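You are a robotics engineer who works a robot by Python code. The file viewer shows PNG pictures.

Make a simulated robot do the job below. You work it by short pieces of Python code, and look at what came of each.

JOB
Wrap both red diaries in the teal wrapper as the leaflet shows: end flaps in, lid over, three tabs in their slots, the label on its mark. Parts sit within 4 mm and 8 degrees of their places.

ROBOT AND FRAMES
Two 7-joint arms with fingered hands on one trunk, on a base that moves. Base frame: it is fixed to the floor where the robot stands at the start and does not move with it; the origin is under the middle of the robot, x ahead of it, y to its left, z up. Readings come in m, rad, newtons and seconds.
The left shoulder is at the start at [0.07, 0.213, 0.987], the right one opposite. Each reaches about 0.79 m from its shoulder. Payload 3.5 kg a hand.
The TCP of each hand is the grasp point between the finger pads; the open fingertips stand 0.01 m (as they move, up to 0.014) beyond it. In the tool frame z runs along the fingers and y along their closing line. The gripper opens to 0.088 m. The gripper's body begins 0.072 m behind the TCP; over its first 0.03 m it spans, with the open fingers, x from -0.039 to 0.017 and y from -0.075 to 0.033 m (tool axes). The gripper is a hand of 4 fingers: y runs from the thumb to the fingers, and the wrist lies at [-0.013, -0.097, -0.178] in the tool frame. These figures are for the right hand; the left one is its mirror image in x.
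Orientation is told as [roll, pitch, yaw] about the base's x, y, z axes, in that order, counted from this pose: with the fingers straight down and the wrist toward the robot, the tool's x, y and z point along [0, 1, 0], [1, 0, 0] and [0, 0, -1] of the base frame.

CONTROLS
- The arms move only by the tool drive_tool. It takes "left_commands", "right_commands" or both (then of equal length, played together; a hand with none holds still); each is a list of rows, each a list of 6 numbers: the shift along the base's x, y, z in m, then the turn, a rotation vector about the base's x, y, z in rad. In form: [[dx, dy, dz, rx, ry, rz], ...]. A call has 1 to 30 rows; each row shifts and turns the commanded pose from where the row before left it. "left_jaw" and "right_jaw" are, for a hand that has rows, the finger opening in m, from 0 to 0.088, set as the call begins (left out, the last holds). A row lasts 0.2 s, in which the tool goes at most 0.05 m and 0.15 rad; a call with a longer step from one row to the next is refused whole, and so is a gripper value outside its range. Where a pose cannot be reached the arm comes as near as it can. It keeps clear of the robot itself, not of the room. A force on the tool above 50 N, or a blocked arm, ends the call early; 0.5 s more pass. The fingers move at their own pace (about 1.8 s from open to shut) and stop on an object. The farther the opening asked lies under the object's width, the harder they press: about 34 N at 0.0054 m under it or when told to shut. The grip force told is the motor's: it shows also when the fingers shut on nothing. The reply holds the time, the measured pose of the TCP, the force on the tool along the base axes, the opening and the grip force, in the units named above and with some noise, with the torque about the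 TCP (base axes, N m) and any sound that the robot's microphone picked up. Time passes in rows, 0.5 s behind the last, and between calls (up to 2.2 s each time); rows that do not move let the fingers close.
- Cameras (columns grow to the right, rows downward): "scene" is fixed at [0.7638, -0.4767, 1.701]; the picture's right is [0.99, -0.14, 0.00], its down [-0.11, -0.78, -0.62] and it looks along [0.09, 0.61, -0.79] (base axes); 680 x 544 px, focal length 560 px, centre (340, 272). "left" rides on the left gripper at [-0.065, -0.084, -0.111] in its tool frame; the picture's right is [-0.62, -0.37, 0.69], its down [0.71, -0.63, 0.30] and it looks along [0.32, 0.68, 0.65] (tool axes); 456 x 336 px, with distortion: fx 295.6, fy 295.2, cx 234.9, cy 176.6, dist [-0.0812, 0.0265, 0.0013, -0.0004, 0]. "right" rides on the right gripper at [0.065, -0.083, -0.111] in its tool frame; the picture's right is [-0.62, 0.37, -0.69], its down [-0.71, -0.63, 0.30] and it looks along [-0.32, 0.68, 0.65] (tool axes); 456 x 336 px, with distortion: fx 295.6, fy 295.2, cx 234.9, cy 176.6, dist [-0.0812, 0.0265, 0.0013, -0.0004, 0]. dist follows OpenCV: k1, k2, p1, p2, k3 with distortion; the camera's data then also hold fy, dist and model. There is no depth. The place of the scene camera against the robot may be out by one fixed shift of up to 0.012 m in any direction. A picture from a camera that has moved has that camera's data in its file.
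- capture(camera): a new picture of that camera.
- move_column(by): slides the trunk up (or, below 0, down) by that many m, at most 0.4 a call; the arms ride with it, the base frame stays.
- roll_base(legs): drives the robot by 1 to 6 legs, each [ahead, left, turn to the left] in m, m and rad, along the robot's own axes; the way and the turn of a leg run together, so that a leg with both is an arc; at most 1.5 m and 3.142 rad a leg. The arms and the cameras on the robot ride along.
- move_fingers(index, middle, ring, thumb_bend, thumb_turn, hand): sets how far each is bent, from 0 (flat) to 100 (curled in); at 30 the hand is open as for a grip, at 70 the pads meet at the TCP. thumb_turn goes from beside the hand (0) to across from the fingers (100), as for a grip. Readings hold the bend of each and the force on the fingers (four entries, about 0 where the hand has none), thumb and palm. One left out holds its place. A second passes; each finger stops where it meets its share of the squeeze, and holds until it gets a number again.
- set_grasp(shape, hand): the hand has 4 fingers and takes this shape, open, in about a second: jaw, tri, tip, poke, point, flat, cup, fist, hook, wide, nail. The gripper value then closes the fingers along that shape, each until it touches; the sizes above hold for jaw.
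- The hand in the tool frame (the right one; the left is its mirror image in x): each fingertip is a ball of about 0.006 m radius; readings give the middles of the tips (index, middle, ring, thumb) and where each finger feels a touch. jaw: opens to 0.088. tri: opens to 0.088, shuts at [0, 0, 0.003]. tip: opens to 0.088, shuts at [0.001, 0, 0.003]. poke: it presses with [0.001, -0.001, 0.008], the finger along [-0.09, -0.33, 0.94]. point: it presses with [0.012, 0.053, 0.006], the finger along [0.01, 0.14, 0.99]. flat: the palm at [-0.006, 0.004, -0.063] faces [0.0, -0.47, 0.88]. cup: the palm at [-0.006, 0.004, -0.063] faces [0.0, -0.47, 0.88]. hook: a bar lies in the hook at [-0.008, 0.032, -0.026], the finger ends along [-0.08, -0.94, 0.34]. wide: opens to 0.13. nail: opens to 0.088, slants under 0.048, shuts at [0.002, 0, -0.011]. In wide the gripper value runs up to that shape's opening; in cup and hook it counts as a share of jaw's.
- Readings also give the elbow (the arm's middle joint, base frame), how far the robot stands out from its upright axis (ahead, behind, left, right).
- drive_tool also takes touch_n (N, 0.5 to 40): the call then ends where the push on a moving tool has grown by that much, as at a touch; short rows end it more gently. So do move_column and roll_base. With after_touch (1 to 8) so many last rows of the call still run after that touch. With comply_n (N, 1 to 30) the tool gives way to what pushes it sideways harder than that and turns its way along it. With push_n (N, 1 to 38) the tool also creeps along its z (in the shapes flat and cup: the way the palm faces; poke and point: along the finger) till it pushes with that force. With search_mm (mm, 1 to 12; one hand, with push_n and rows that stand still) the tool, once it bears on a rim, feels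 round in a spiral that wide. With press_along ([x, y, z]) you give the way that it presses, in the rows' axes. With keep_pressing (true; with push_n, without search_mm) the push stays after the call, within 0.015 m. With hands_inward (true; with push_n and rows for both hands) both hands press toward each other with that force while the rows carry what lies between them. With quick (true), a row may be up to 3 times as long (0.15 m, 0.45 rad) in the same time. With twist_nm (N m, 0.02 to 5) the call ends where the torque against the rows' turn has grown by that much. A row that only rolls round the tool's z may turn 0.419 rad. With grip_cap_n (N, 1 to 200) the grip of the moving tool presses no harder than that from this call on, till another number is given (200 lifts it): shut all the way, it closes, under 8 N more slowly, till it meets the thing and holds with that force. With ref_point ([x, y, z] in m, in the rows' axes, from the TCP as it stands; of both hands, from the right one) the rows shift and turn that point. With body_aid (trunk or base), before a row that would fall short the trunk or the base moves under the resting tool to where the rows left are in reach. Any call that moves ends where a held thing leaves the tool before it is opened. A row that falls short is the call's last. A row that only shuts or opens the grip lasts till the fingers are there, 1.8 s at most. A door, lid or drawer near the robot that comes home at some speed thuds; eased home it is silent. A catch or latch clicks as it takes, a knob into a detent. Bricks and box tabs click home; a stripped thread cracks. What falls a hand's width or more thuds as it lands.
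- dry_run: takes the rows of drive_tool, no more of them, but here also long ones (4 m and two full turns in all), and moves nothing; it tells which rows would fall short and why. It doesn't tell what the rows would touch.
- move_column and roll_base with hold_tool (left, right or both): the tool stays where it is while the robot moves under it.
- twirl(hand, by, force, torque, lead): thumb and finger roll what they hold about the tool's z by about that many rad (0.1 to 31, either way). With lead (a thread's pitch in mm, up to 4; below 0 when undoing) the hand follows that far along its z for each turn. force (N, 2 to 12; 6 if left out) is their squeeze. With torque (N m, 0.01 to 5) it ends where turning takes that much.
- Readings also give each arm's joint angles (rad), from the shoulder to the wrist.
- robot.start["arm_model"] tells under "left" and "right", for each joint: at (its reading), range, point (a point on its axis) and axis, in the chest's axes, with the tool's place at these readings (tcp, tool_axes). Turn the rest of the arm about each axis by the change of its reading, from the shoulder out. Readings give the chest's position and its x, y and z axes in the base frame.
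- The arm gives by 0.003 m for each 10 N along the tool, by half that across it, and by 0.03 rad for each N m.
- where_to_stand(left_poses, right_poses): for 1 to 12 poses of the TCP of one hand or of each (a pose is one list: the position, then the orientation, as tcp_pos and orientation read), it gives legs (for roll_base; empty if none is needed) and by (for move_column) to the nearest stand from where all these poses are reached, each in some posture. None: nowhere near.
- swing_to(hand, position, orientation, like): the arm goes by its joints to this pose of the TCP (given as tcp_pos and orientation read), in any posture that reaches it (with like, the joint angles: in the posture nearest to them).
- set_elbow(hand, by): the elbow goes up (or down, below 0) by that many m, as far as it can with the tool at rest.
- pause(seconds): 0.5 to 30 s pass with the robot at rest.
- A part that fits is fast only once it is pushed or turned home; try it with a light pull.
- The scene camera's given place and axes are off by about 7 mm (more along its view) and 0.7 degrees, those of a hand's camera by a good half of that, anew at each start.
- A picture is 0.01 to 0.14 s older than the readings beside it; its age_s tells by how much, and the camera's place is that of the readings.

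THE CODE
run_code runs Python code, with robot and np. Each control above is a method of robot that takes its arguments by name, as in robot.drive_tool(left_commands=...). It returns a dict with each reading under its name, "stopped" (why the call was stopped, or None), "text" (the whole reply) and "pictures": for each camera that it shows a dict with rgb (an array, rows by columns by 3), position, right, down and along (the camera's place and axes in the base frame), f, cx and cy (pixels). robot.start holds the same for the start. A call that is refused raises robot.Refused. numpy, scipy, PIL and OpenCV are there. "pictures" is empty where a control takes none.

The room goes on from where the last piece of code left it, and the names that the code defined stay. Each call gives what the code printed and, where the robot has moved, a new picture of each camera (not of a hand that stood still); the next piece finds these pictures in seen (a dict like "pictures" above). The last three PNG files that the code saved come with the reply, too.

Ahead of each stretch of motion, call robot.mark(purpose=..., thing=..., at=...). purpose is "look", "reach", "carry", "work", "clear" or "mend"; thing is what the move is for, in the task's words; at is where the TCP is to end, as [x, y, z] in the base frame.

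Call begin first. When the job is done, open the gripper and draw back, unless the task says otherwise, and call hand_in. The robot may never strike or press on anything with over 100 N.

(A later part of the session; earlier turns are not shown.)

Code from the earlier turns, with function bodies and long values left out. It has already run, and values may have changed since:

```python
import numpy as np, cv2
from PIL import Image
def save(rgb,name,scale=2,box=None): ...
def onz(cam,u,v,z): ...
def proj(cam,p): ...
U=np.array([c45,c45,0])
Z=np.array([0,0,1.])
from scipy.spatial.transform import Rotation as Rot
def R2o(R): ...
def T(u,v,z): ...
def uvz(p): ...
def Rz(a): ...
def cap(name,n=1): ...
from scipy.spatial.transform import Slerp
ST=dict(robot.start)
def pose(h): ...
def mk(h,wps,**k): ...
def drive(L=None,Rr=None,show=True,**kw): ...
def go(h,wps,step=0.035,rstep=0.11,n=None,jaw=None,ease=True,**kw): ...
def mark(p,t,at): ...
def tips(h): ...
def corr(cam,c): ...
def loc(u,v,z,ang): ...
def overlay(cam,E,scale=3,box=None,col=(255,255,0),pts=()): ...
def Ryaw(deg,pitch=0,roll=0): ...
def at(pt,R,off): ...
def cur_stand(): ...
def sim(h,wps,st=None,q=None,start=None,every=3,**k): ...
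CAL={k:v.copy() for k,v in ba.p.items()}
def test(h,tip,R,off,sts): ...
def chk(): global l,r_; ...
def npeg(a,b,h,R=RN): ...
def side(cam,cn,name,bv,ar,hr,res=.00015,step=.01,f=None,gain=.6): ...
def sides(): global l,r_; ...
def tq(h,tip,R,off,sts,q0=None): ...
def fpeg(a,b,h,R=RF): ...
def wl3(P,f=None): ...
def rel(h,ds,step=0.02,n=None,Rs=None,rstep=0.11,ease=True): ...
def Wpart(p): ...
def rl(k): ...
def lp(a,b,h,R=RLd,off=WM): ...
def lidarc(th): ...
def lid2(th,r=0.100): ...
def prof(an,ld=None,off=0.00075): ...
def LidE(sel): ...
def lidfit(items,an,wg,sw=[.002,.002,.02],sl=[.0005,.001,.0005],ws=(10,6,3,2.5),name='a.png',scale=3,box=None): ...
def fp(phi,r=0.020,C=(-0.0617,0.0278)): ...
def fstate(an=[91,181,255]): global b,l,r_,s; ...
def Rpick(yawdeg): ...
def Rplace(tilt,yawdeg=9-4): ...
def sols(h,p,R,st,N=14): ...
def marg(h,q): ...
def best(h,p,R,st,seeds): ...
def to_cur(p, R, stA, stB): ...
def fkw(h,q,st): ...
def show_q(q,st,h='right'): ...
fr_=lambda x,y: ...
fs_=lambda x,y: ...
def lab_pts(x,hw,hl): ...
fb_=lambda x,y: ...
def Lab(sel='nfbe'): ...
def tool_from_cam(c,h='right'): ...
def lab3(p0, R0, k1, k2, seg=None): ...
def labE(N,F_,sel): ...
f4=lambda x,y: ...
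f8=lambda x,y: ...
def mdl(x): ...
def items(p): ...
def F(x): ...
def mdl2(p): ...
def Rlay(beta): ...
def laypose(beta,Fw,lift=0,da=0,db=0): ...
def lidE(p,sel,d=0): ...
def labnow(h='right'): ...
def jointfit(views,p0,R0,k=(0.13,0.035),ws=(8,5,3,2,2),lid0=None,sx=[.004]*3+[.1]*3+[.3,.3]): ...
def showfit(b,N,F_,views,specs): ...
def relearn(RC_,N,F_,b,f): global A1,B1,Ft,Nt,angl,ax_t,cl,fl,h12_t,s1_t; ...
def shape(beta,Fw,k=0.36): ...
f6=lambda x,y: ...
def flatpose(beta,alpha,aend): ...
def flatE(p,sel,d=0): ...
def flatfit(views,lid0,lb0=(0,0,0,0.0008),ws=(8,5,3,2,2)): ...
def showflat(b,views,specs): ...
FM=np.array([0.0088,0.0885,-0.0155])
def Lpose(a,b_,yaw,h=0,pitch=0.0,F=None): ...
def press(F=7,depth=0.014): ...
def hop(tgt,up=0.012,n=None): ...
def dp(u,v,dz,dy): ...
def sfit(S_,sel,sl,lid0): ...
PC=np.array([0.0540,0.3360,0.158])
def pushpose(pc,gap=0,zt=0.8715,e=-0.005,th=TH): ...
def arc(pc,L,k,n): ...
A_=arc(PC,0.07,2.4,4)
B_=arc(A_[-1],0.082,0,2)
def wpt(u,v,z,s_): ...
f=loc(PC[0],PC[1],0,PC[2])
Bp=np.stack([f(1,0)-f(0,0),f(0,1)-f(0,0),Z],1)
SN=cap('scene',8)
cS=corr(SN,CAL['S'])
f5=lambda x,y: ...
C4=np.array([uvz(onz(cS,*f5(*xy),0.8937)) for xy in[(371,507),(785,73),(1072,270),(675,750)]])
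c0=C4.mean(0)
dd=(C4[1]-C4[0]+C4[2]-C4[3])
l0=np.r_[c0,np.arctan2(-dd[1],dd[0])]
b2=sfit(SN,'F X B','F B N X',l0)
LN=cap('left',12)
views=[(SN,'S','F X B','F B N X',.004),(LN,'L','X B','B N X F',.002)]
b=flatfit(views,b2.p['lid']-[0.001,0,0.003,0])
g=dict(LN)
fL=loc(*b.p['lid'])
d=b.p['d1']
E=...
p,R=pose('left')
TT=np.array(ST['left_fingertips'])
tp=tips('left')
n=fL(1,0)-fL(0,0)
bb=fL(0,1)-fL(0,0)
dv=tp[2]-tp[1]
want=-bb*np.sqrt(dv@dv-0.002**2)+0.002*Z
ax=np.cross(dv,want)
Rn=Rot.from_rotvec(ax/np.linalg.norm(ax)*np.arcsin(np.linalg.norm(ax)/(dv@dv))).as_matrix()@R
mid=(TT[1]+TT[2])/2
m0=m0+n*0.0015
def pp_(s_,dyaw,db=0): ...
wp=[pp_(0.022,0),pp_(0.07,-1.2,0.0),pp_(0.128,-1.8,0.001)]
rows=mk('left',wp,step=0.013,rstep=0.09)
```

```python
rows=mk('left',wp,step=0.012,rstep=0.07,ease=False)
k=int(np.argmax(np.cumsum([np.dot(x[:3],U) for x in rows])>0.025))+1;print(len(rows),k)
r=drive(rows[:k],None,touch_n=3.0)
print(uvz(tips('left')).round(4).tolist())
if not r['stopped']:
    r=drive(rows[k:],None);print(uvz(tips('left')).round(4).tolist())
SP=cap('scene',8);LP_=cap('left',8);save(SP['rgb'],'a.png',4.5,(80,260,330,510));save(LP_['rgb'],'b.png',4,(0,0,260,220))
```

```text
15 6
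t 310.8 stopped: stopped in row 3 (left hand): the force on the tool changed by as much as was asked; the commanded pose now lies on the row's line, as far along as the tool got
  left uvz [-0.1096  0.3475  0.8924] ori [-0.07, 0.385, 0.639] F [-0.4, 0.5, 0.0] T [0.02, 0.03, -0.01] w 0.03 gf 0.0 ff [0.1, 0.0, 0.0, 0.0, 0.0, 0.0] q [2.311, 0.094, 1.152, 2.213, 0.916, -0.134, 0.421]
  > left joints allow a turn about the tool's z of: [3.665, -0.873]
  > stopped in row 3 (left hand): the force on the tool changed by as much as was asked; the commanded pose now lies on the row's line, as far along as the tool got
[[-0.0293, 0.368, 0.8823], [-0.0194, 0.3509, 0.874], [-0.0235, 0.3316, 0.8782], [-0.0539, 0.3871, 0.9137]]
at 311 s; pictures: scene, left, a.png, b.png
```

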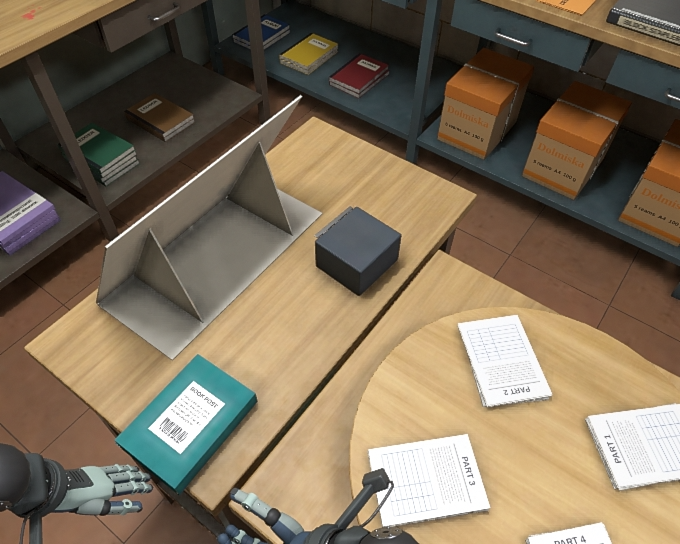

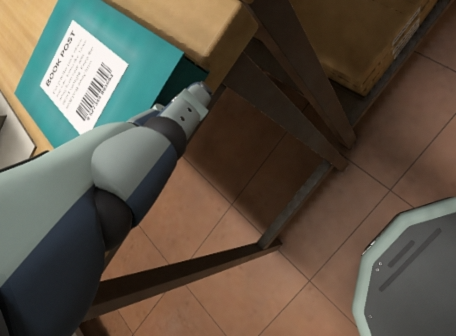

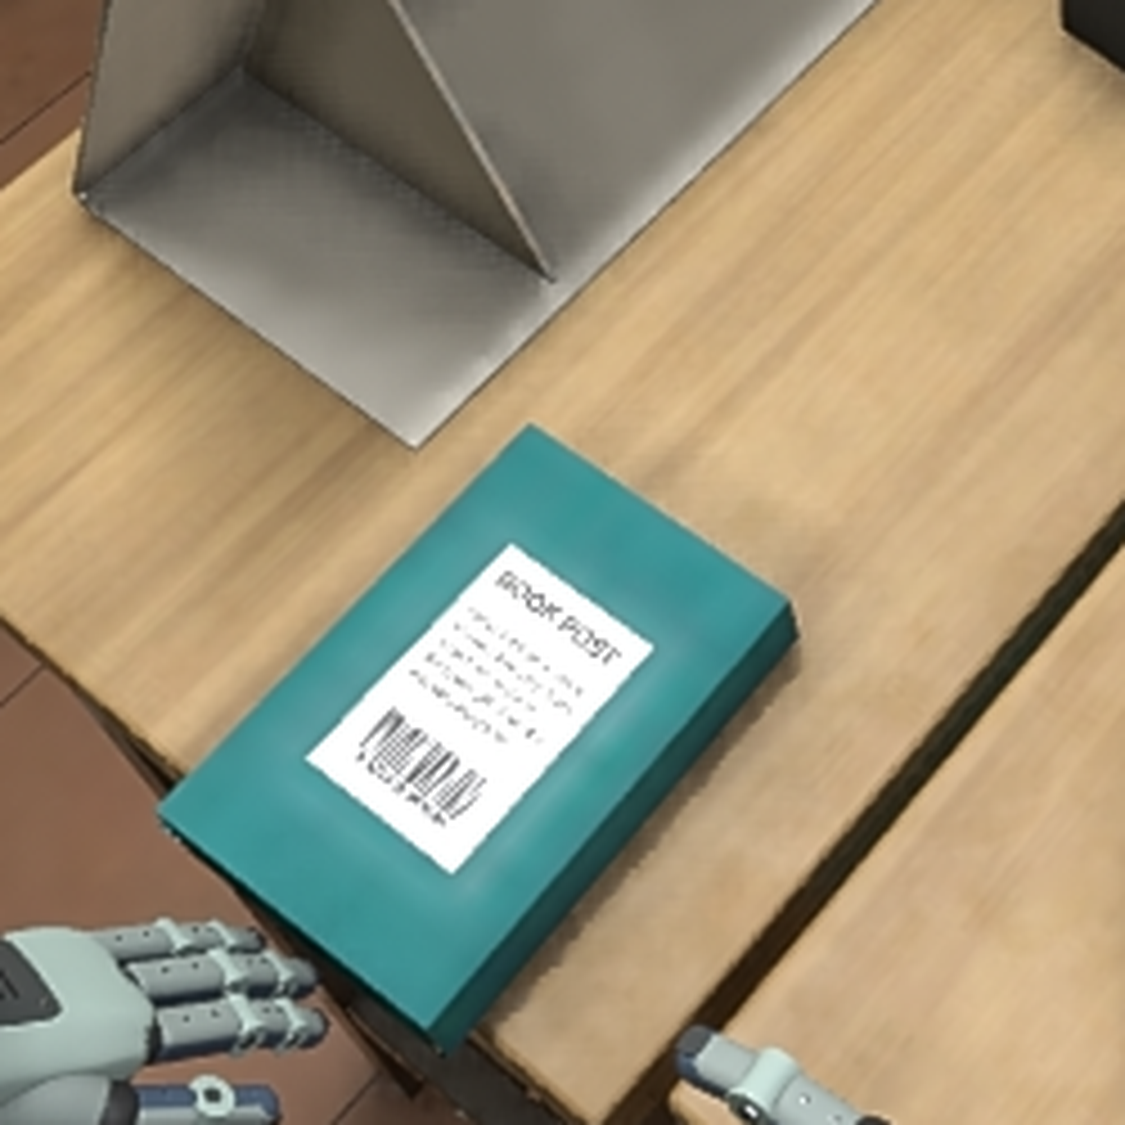

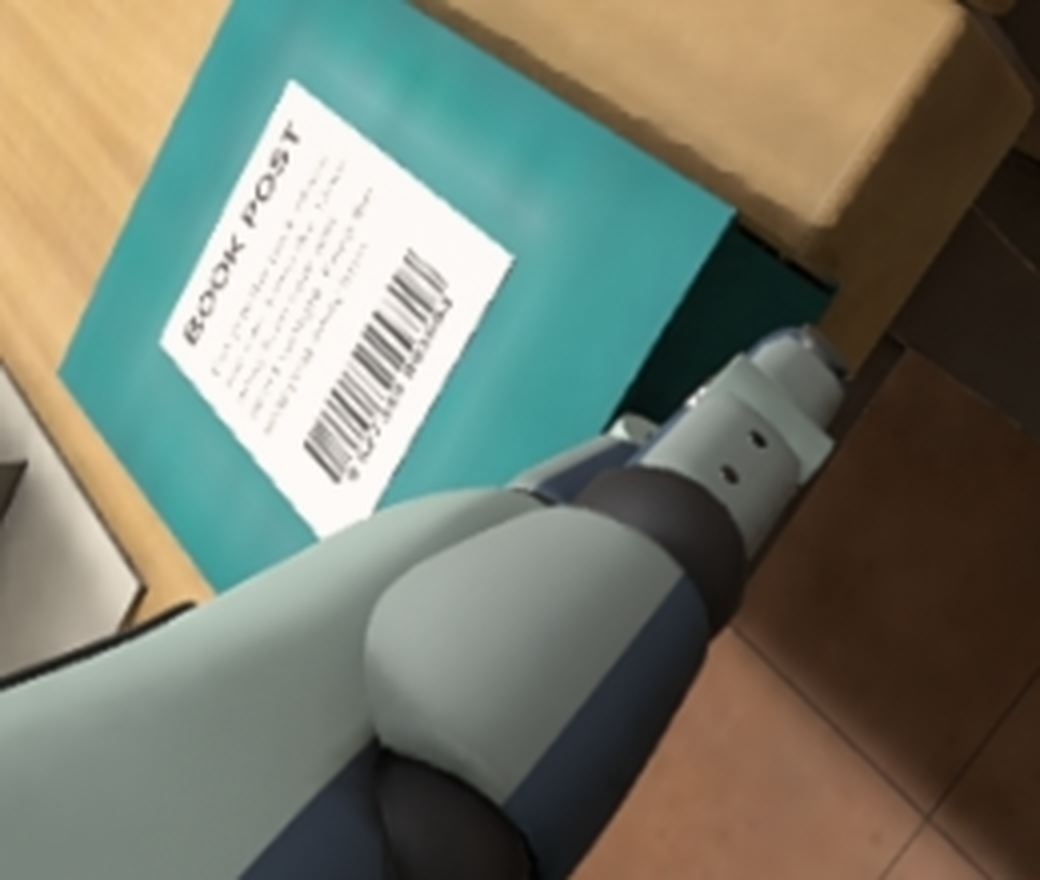

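```python
b2=sfit(SP,'F X B','F B N X',b2.p['lid'])
p,R=pose('left');TT=np.array(ST['left_fingertips']);print(TT)
Rn2=Rz(np.radians(-9))@Rn
TT0=np.array([[-0.0101,0.0802,-0.021],[0.0092,0.089,-0.016],[0.0269,0.0826,-0.0195]]);mid=(TT0[1]+TT0[2])/2
def pp2(u,v,dy=0):
    R1=Rz(np.radians(dy))@Rn2;return at(T(u,v,0.8722),R1,mid),R1
wp=[pp2(0.008,0.3385),pp2(0.03,0.338,-0.5)]
for pq_,Rq_ in wp: print(uvz(TT0@Rq_.T+pq_).round(4).tolist())
r=go('left',wp,step=0.006,rstep=0.06,ease=False,touch_n=4.5)
print(uvz(tips('left')).round(4).tolist())
SP=cap('scene',8);LP_=cap('left',8);save(SP['rgb'],'a.png',4.5,(80,260,330,510));save(LP_['rgb'],'b.png',4,(0,0,260,220))
```

```text
lid [0.0791 0.3397 0.8937 0.0303] [0.0882 0.0613] label [ 0.0003  0.0004 -0.0087  0.0008] [0.048  0.0336]
[[-0.0101  0.0802 -0.021 ]
 [ 0.0086  0.0901 -0.0173]
 [ 0.0269  0.0821 -0.0199]
 [-0.034   0.0484 -0.0403]]
[[-0.0003, 0.3624, 0.8861], [0.0088, 0.348, 0.8725], [0.0072, 0.329, 0.8719]]
[[0.0215, 0.3619, 0.8861], [0.0307, 0.3475, 0.8725], [0.0293, 0.3285, 0.8719]]
t 312.1 stopped: stopped in row 4 (left hand): the force on the tool changed by as much as was asked; the commanded pose now lies on the row's line, as far along as the tool got
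  left uvz [-0.1013  0.3426  0.8929] ori [-0.165, 0.37, 0.579] F [0.5, 0.0, -0.1] T [0.01, -0.01, 0.01] w 0.03 gf 0.1 ff [0.0, 0.0, 0.1, 0.1, 0.0, 0.1] q [2.283, 0.201, 1.117, 2.246, 0.853, -0.066, 0.339]
  > left joints allow a turn about the tool's z of: [3.665, -1.222]
  > stopped in row 4 (left hand): the force on the tool changed by as much as was asked; the commanded pose now lies on the row's line, as far along as the tool got
[[-0.0216, 0.366, 0.8848], [-0.0095, 0.3481, 0.8756], [-0.0134, 0.3284, 0.8768], [-0.0466, 0.3815, 0.9177]]
at 312 s; pictures: scene, left, a.png, b.png
```

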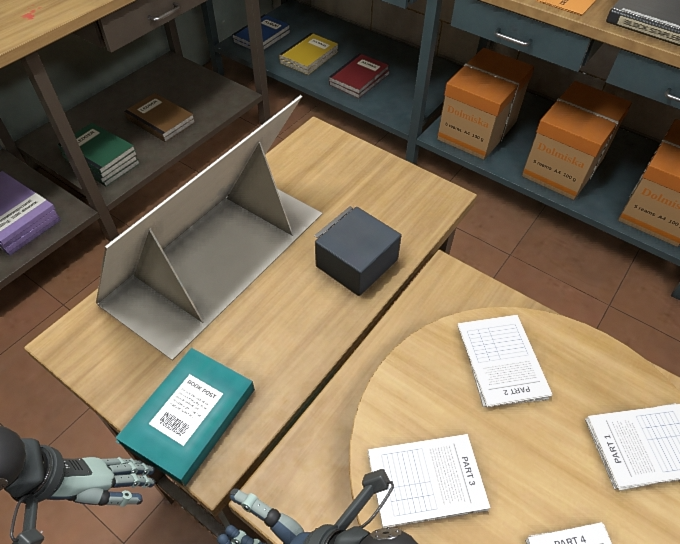

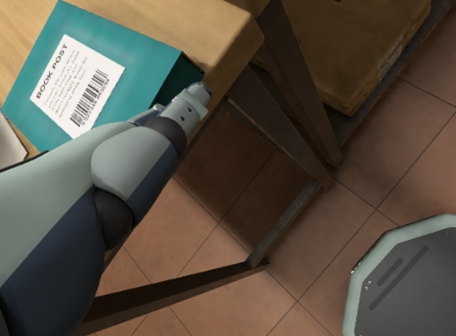

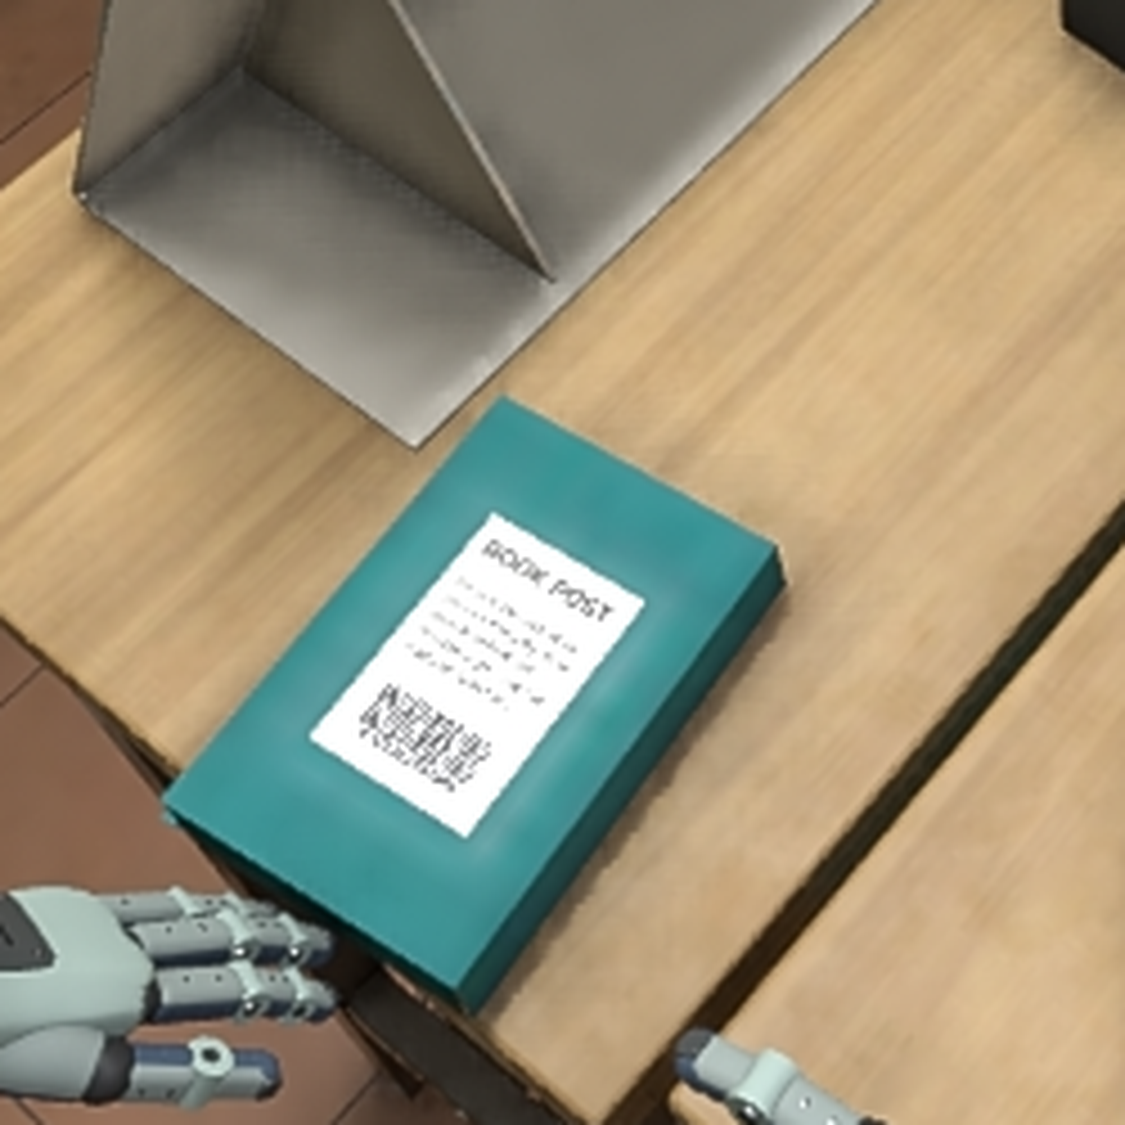

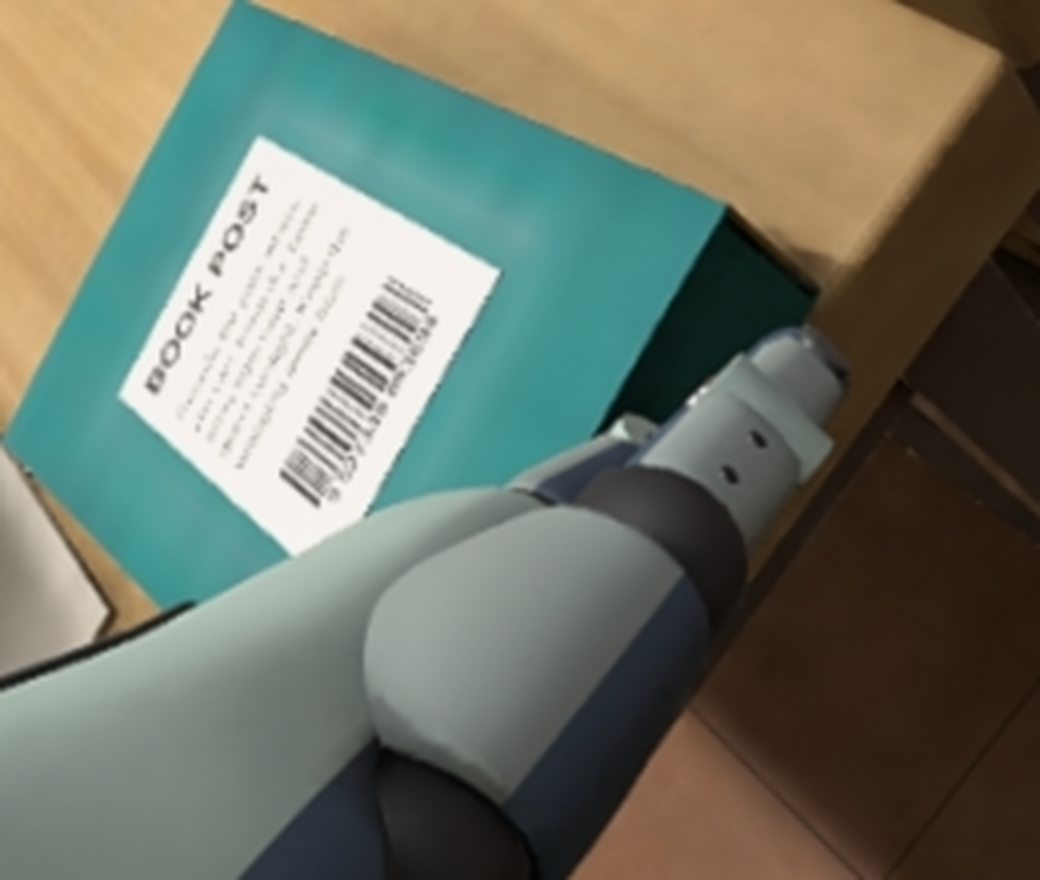

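```python
cS=corr(SP,CAL['S']);f45=lambda x,y:((x+.5)/4.5-.5+80,(y+.5)/4.5-.5+260)
C4=np.array([uvz(onz(cS,*f45(*xy),0.8937)) for xy in[(165,801),(503,396),(777,545),(457,987)]]);c0=C4.mean(0);dd=(C4[1]-C4[0]+C4[2]-C4[3]);l0=np.r_[c0,np.arctan2(-dd[1],dd[0])]
b2=sfit(SP,'F X B','F B N X',l0);f2=loc(*b2.p['lid'])
for nm,a_,b_ in[('near bar lead',-0.073,-0.0605),('strip corner',-0.0885,-0.072),('wall front',-0.0885,-0.058),('wall back',-0.0885,0.06),('far front',0.0885,-0.072)]: print(nm,uvz(f2(a_,b_)).round(4))
LP_=cap('left',12)
views=[(SP,'S','F X B','F B N X',.004),(LP_,'L','X B N','B N X F',.002)]
b=flatfit(views,b2.p['lid']-[0.001,0,0.003,0])
fL=loc(*b.p['lid']);d=b.p['d1']
pt,_=tool_from_cam(LP_,'left');R=pose('left')[1];pt=np.array(LP_['position'])-R@np.array([-0.065,-0.084,-0.111])
print(((np.array(ST['left_fingertips'])@R.T+pt-d-fL(0,0))@np.stack([fL(1,0)-fL(0,0),fL(0,1)-fL(0,0),Z],1)).round(4))
g=dict(LP_);g['rgb']=(255*(LP_['rgb']/255.)**0.45).astype(np.uint8)
E=[(fL(-0.0885,0.0614)+d,fL(-0.0885,0.0614,-0.031)+d),(fL(-0.0885,0.0614,-0.031)+d,fL(-0.0885,-0.0614,-0.031)+d)]+lidE(b.p,'N B',d)
for lean in(0,0.003,0.006): E.append((fL(-0.0885+lean,0.058,-0.003)+d,fL(-0.0885,0.058,-0.03)+d))
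Image.fromarray(overlay(corr(g,CAL['L']),E,12,(140,30,225,115))).save('a.png')
save(g['rgb'],'b.png',12,(140,30,225,115))
c=corr(LP_,CAL['L']);print('cam',((c['position']-d-fL(0,0))@np.stack([fL(1,0)-fL(0,0),fL(0,1)-fL(0,0),Z],1)).round(3))
g=dict(SP);g['rgb']=(255*(SP['rgb']/255.)**0.6).astype(np.uint8);save(g['rgb'],'c.png',12,(105,420,200,500))
```

```text
lid [0.087  0.3304 0.8937 0.1183] [0.0882 0.0614] label [ 0.0004  0.0004 -0.0103  0.0008] [0.048  0.0336]
near bar lead [0.0074 0.279  0.8937]
strip corner [-0.0093  0.2694  0.8937]
wall front [-0.0077  0.2833  0.8937]
wall back [0.0062 0.4004 0.8937]
far front [0.1664 0.2485 0.8937]
[(73, 0.06), (67, 0.11), (58, 0.15), (91, 0.08)]
lid [0.0873 0.3292 0.8904 0.1173] +- [0.0018 0.0017 0.0009 0.0036]
lh [0.0885 0.0613] +- [0.0003 0.0003]
lb [ 0.0005  0.0006 -0.0112  0.0007] +- [0.0005 0.0003 0.0063 0.0003]
ls [0.048  0.0335] +- [0.0002 0.0002]
d0 [ 0.0003 -0.0007  0.0025] +- [0.0019 0.002  0.0029]
d1 [-0.0001  0.0004 -0.0018] +- [0.0017 0.0017 0.001 ]
[[-0.1138  0.0246 -0.0061]
 [-0.0998  0.0082 -0.0153]
 [-0.1013 -0.0118 -0.0141]
 [-0.1406  0.0371  0.0268]]
cam [-0.239  0.024  0.144]
at 312 s; pictures: a.png, b.png, c.png
```

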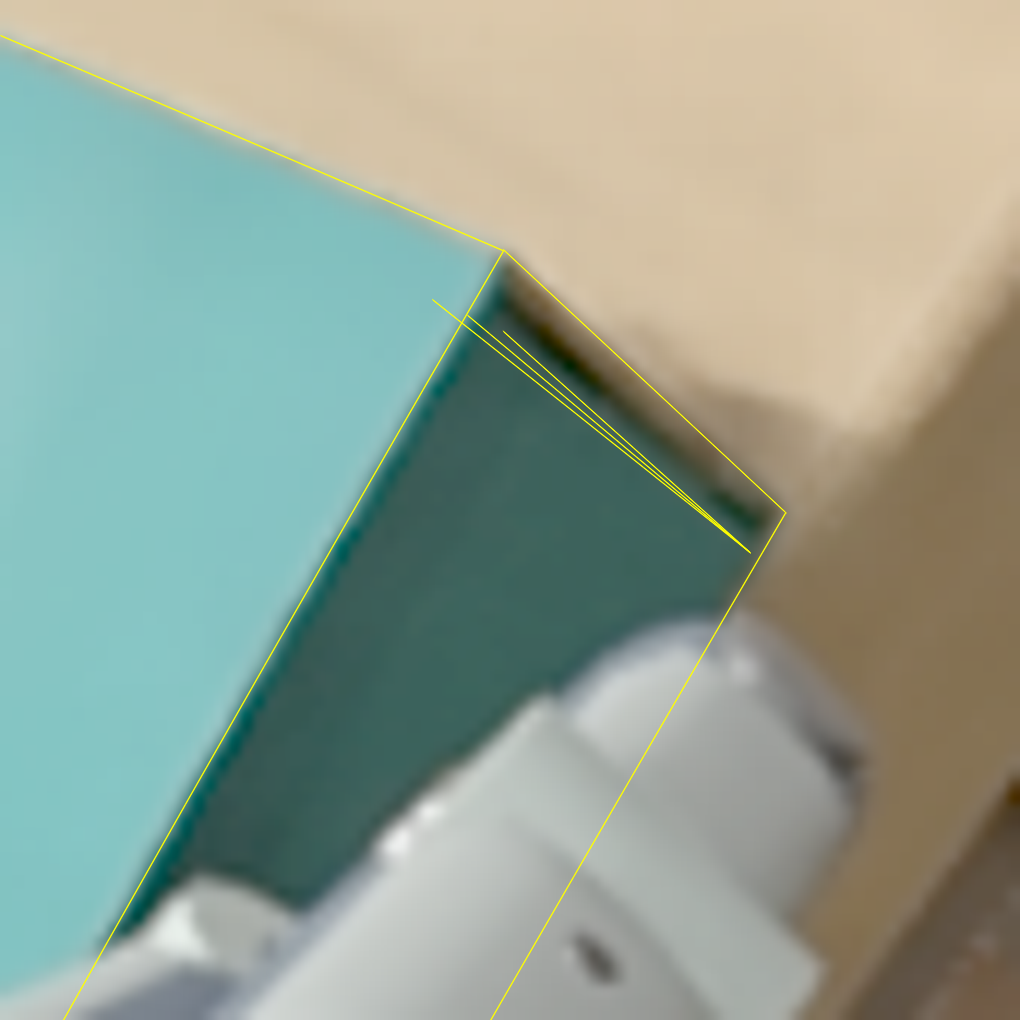

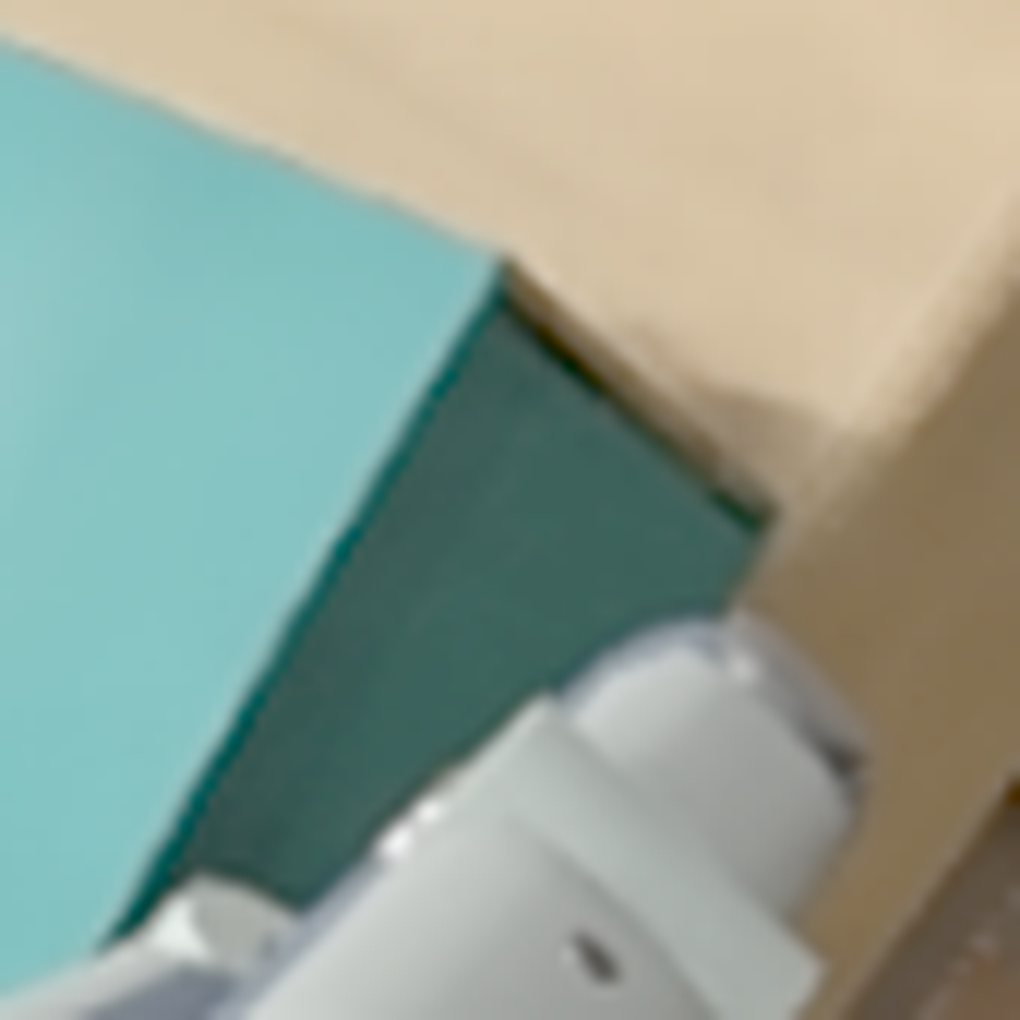

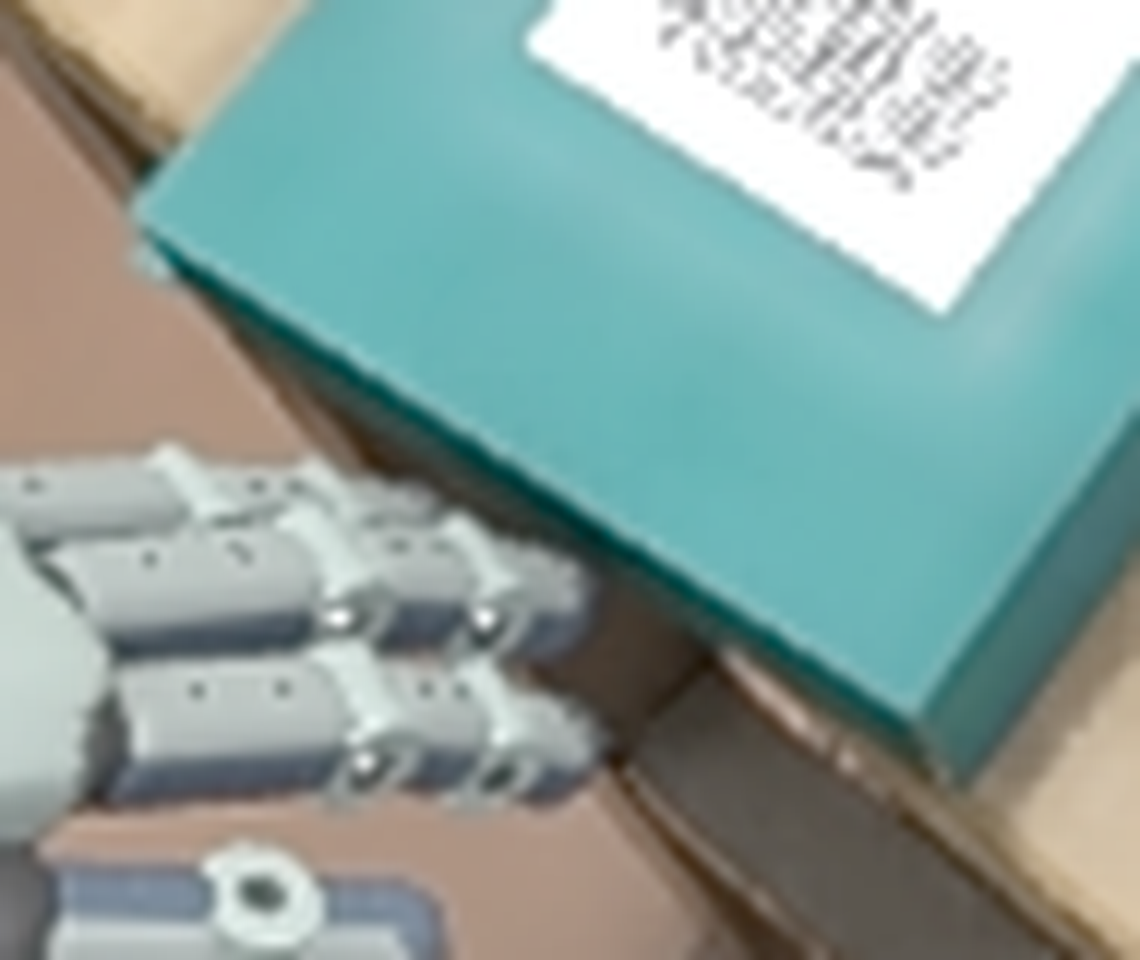

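```python
p,R=pose('left');TT=np.array(ST['left_fingertips'])
R3=Rz(np.radians(7))@R
def pp3(u,v,dy=0):
    R1=Rz(np.radians(dy))@R3;return at(T(u,v,0.8718),R1,TT[1]),R1
wa=[pp3(-0.0135,0.332),pp3(-0.0115,0.3208)]
rowsA=mk('left',wa,step=0.012,rstep=0.08)
rowsB=[list(U*x)+[0,0,0] for x in[0.003,0.004,0.005,0.007,0.009,0.011,0.012,0.012,0.012,0.012,0.011,0.009,0.006,0.004]]
print(len(rowsA),sum(x[0] for x in rowsB)/U[0],uvz(TT@wa[-1][1].T+wa[-1][0]).round(4).tolist())
mark('work','teal wrapper',pp3(0.105,0.3208)[0])
r=drive(rowsA+rowsB,None)
print(uvz(tips('left')).round(4).tolist())
SQ=cap('scene',8);LQ=cap('left',8);save(SQ['rgb'],'a.png',4.5,(80,260,330,510));save(LQ['rgb'],'b.png',4,(0,0,260,220))
```

```text
3 0.11699999999999999 [[-0.0213, 0.34, 0.8809], [-0.0115, 0.3208, 0.8718], [-0.0177, 0.3017, 0.8729], [-0.0443, 0.3585, 0.9138]]
t 316.0 stopped: None
  left uvz [0.0132 0.3261 0.8873] ori [-0.163, 0.37, 0.708] F [-1.3, -0.8, 0.0] T [-0.09, 0.07, -0.01] w 0.03 gf 0.1 ff [0.0, 1.1, 0.1, 0.0, 0.1, 0.0] q [2.19, 0.211, 0.977, 1.852, 0.834, -0.183, 0.087]
  > left joints allow a turn about the tool's z of: [2.967, -1.047]
[[0.0953, 0.3391, 0.8791], [0.1064, 0.3209, 0.8712], [0.0969, 0.3018, 0.8725], [0.0724, 0.3578, 0.912]]
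at 316 s; pictures: scene, left, a.png, b.png
```

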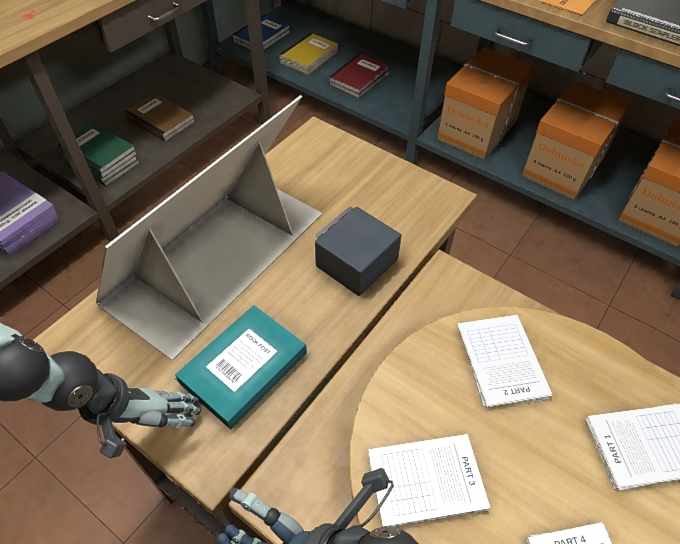

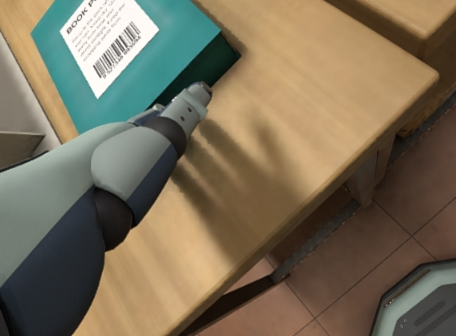

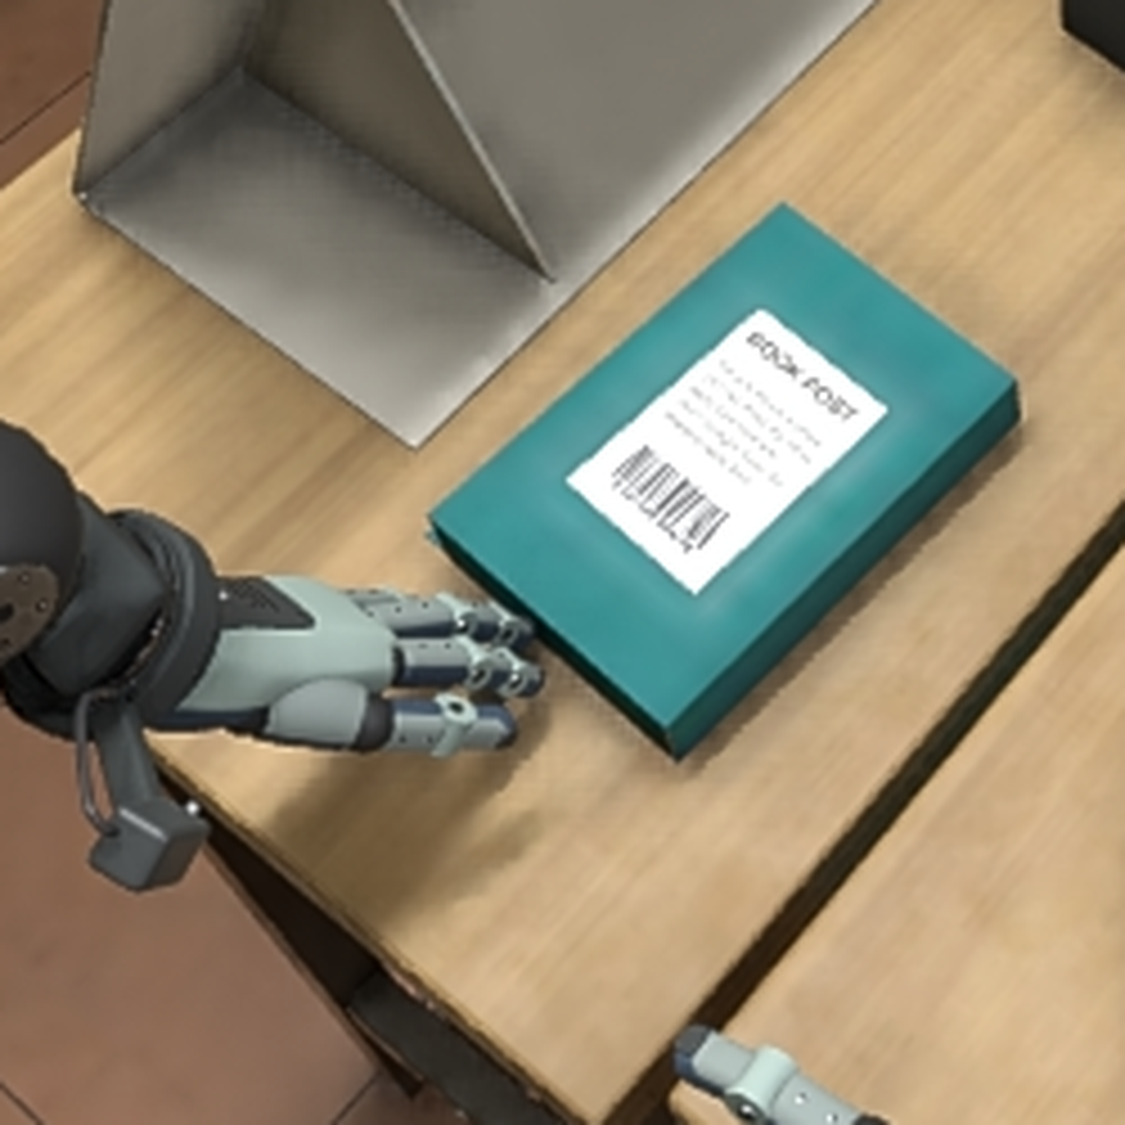

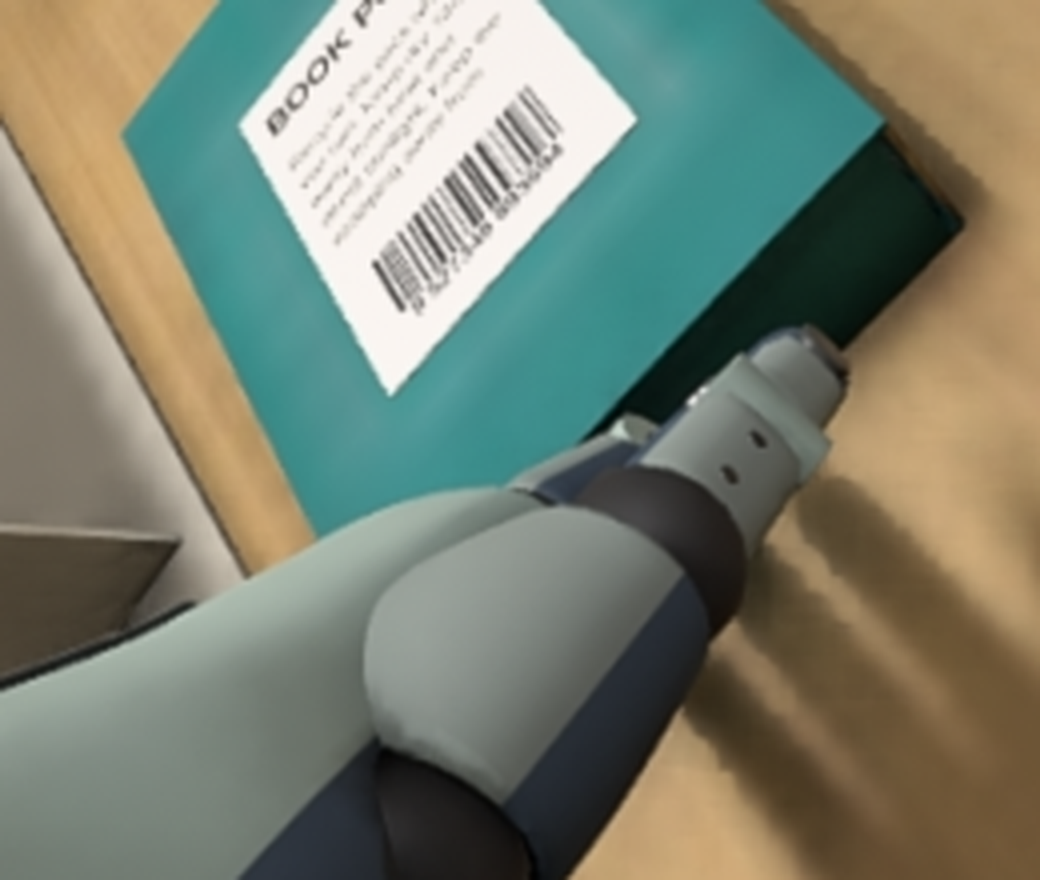

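```python
cS=corr(SQ,CAL['S'])
C4=np.array([uvz(onz(cS,*f45(*xy),0.8937)) for xy in[(428,517),(783,202),(1017,381),(665,728)]]);c0=C4.mean(0);dd=(C4[1]-C4[0]+C4[2]-C4[3]);l0=np.r_[c0,np.arctan2(-dd[1],dd[0])]
b2=sfit(SQ,'F X B','F B N X',l0)
views=[(SQ,'S','F X B','F B N X',.004),(LQ,'L','F2 B1 N','N F',.002)]
b=flatfit(views,b2.p['lid']-[0.001,0,0.003,0]);fL=loc(*b.p['lid']);d=b.p['d1'];BL=np.stack([fL(1,0)-fL(0,0),fL(0,1)-fL(0,0),Z],1)
R=pose('left')[1];pt=np.array(LQ['position'])-R@np.array([-0.065,-0.084,-0.111])
print('tips',((np.array(ST['left_fingertips'])@R.T+pt-d-fL(0,0))@BL).round(4),'touch',((np.array(ST['left_touch'][1])@R.T+pt-d-fL(0,0))@BL).round(4) if ST['left_touch'][1] else None)
def camat(p,R,ref=LQ,h='left'):
    p0,R0_=pose(h);c=dict(ref);M=R@R0_.T
    c['position']=p+M@(np.array(ref['position'])-p0)
    for k in('right','down','along'): c[k]=M@np.array(ref[k])
    return c
keys=np.array([fL(-0.0885,-0.061,0),fL(-0.0885,-0.061,-0.03),fL(0,-0.061,-0.03),fL(0.0885,-0.061,-0.03),fL(-0.0885,0.061,0),fL(-0.0885,0.061,-0.03)])
for yaw,pit in[(-10,-0.2),(0,-0.2),(10,-0.2),(20,-0.2),(10,-0.4),(20,-0.4),(30,-0.3)]:
    R=Ryaw(yaw,pit);p=T(-0.02,0.22,0.98)-R@np.array([-0.065,-0.084,-0.111])
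    m,q,pts=best('left',p,R,cur_stand(),[ST['left_joint angles']])
    print(yaw,pit,uvz(p).round(3),'tip',uvz(p+R@FM).round(3),proj(camat(p,R),keys).round(0).tolist(),'%.2f'%m)
```

```text
lid [ 0.2004  0.3402  0.8937 -0.0651] [0.0882 0.0613] label [ 0.0006  0.0005 -0.0097  0.0008] [0.0479 0.0336]
[(71, 0.06), (62, 0.1), (36, 0.09), (50, 0.07)]
lid [ 0.2013  0.3377  0.8904 -0.0665] +- [0.0019 0.0017 0.0009 0.0048]
lh [0.0883 0.0614] +- [0.0004 0.0003]
lb [ 0.0004  0.0007 -0.0099  0.0008] +- [0.0006 0.0004 0.0081 0.0005]
ls [0.048  0.0335] +- [0.0003 0.0003]
d0 [ 0.001  -0.0009  0.001 ] +- [0.0018 0.0022 0.0029]
d1 [-0.0003  0.0007 -0.0016] +- [0.0017 0.0017 0.0011]
tips [[-0.1056  0.0078 -0.0112]
 [-0.0957 -0.0111 -0.0191]
 [-0.1065 -0.0295 -0.0178]
 [-0.1272  0.0281  0.0217]] touch [-0.0904 -0.0081 -0.0213]
-10 -0.2 [0.093 0.268 0.888] tip [0.148 0.332 0.921] [[216.0, 229.0], [254.0, 245.0], [184.0, 248.0], [143.0, 250.0], [256.0, 72.0], [283.0, 95.0]] 0.66
0 -0.2 [0.1   0.248 0.888] tip [0.165 0.301 0.921] [[235.0, 188.0], [271.0, 207.0], [202.0, 204.0], [164.0, 202.0], [291.0, 30.0], [317.0, 57.0]] 0.61
10 -0.2 [0.103 0.227 0.888] tip [0.176 0.267 0.921] [[258.0, 150.0], [292.0, 172.0], [224.0, 163.0], [186.0, 158.0], [333.0, -14.0], [358.0, 17.0]] 0.55
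20 -0.2 [0.102 0.205 0.888] tip [0.182 0.233 0.921] [[285.0, 113.0], [318.0, 139.0], [249.0, 124.0], [212.0, 115.0], [387.0, -65.0], [410.0, -25.0]] 0.49
10 -0.4 [0.116 0.236 0.91 ] tip [0.183 0.272 0.959] [[302.0, 190.0], [337.0, 215.0], [266.0, 201.0], [229.0, 193.0], [384.0, 31.0], [410.0, 61.0]] 0.51
20 -0.4 [0.117 0.212 0.91 ] tip [0.189 0.236 0.959] [[331.0, 154.0], [365.0, 182.0], [294.0, 163.0], [257.0, 153.0], [441.0, -17.0], [466.0, 19.0]] 0.44
30 -0.3 [0.106 0.186 0.899] tip [0.186 0.199 0.94 ] [[341.0, 97.0], [373.0, 128.0], [302.0, 105.0], [264.0, 94.0], [494.0, -107.0], [515.0, -56.0]] 0.41
at 316 s; pictures: none, as the robot has not moved
```

```python
Re=Ryaw(8,-0.12);pe=T(-0.02,0.205,0.93)
print(proj(camat(pe,Re),keys).round(0).tolist(),uvz(pe+Re@FM))
p,R=pose('left');sl=Slerp([0,1],Rot.from_matrix([R,Re]))
wl=[(p-0.018*U+0.008*Z,sl(0.04).as_matrix()),(T(-0.02,0.29,0.92),sl(0.4).as_matrix()),(pe,Re)]
sim('left',wl,step=0.025,every=2)
mark('clear','teal wrapper',pe)
r=go('left',wl,step=0.025)
SZ=cap('scene',10);LZ=cap('left',12)
save(SZ['rgb'],'a.png',6,(150,280,330,450))
g=(255*(LZ['rgb']/255.)**0.65).astype(np.uint8);save(g,'b.png',5,(140,20,360,230))
```

```text
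[[209.0, 151.0], [231.0, 164.0], [193.0, 159.0], [166.0, 156.0], [252.0, 49.0], [271.0, 65.0]] [0.054  0.2497 0.956 ]
0 [ 2.19  0.2   0.98  1.84  0.83 -0.19  0.08] 0.0000 0.000 tcp [0.013 0.326 0.887] j6 [-0.01  0.28  1.08] j5 [-0.04  0.27  1.15] elb [-0.12  0.08  1.25]
2 [ 2.25  0.25  1.01  1.99  0.84 -0.12  0.1 ] 0.0000 0.000 tcp [-0.01   0.323  0.901] j6 [-0.04  0.28  1.1 ] j5 [-0.07  0.26  1.16] elb [-0.13  0.07  1.26]
4 [ 2.34  0.4   0.99  2.18  0.8   0.02 -0.06] 0.0000 0.000 tcp [-0.02   0.292  0.92 ] j6 [-0.07  0.24  1.11] j5 [-0.1   0.22  1.17] elb [-0.15  0.03  1.27]
6 [ 2.38  0.61  0.93  2.32  0.74  0.16 -0.36] 0.0000 0.000 tcp [-0.02   0.253  0.927] j6 [-0.09  0.19  1.11] j5 [-0.12  0.16  1.17] elb [-0.18 -0.03  1.26]
8 [ 2.4   0.83  0.87  2.4   0.68  0.23 -0.68] 0.0000 0.000 tcp [-0.02   0.219  0.93 ] j6 [-0.1   0.14  1.1 ] j5 [-0.13  0.11  1.16] elb [-0.21 -0.08  1.23]
9 [ 2.41  0.93  0.84  2.42  0.65  0.23 -0.82] 0.0000 0.000 tcp [-0.02   0.205  0.93 ] j6 [-0.11  0.12  1.09] j5 [-0.13  0.09  1.15] elb [-0.22 -0.1   1.22]
t 318.5 stopped: None
  left uvz [-0.0201  0.2042  0.9306] ori [-0.001, -0.125, 0.139] F [-0.7, -0.2, -0.6] T [-0.01, 0.0, 0.01] w 0.03 gf 0.1 ff [0.1, 0.0, 0.1, 0.0, 0.0, 0.0] q [2.428, 0.939, 0.817, 2.428, 0.637, 0.237, -0.831]
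  > left joints allow a turn about the tool's z of: [2.793, -4.189]
at 319 s; pictures: scene, left, a.png, b.png
```

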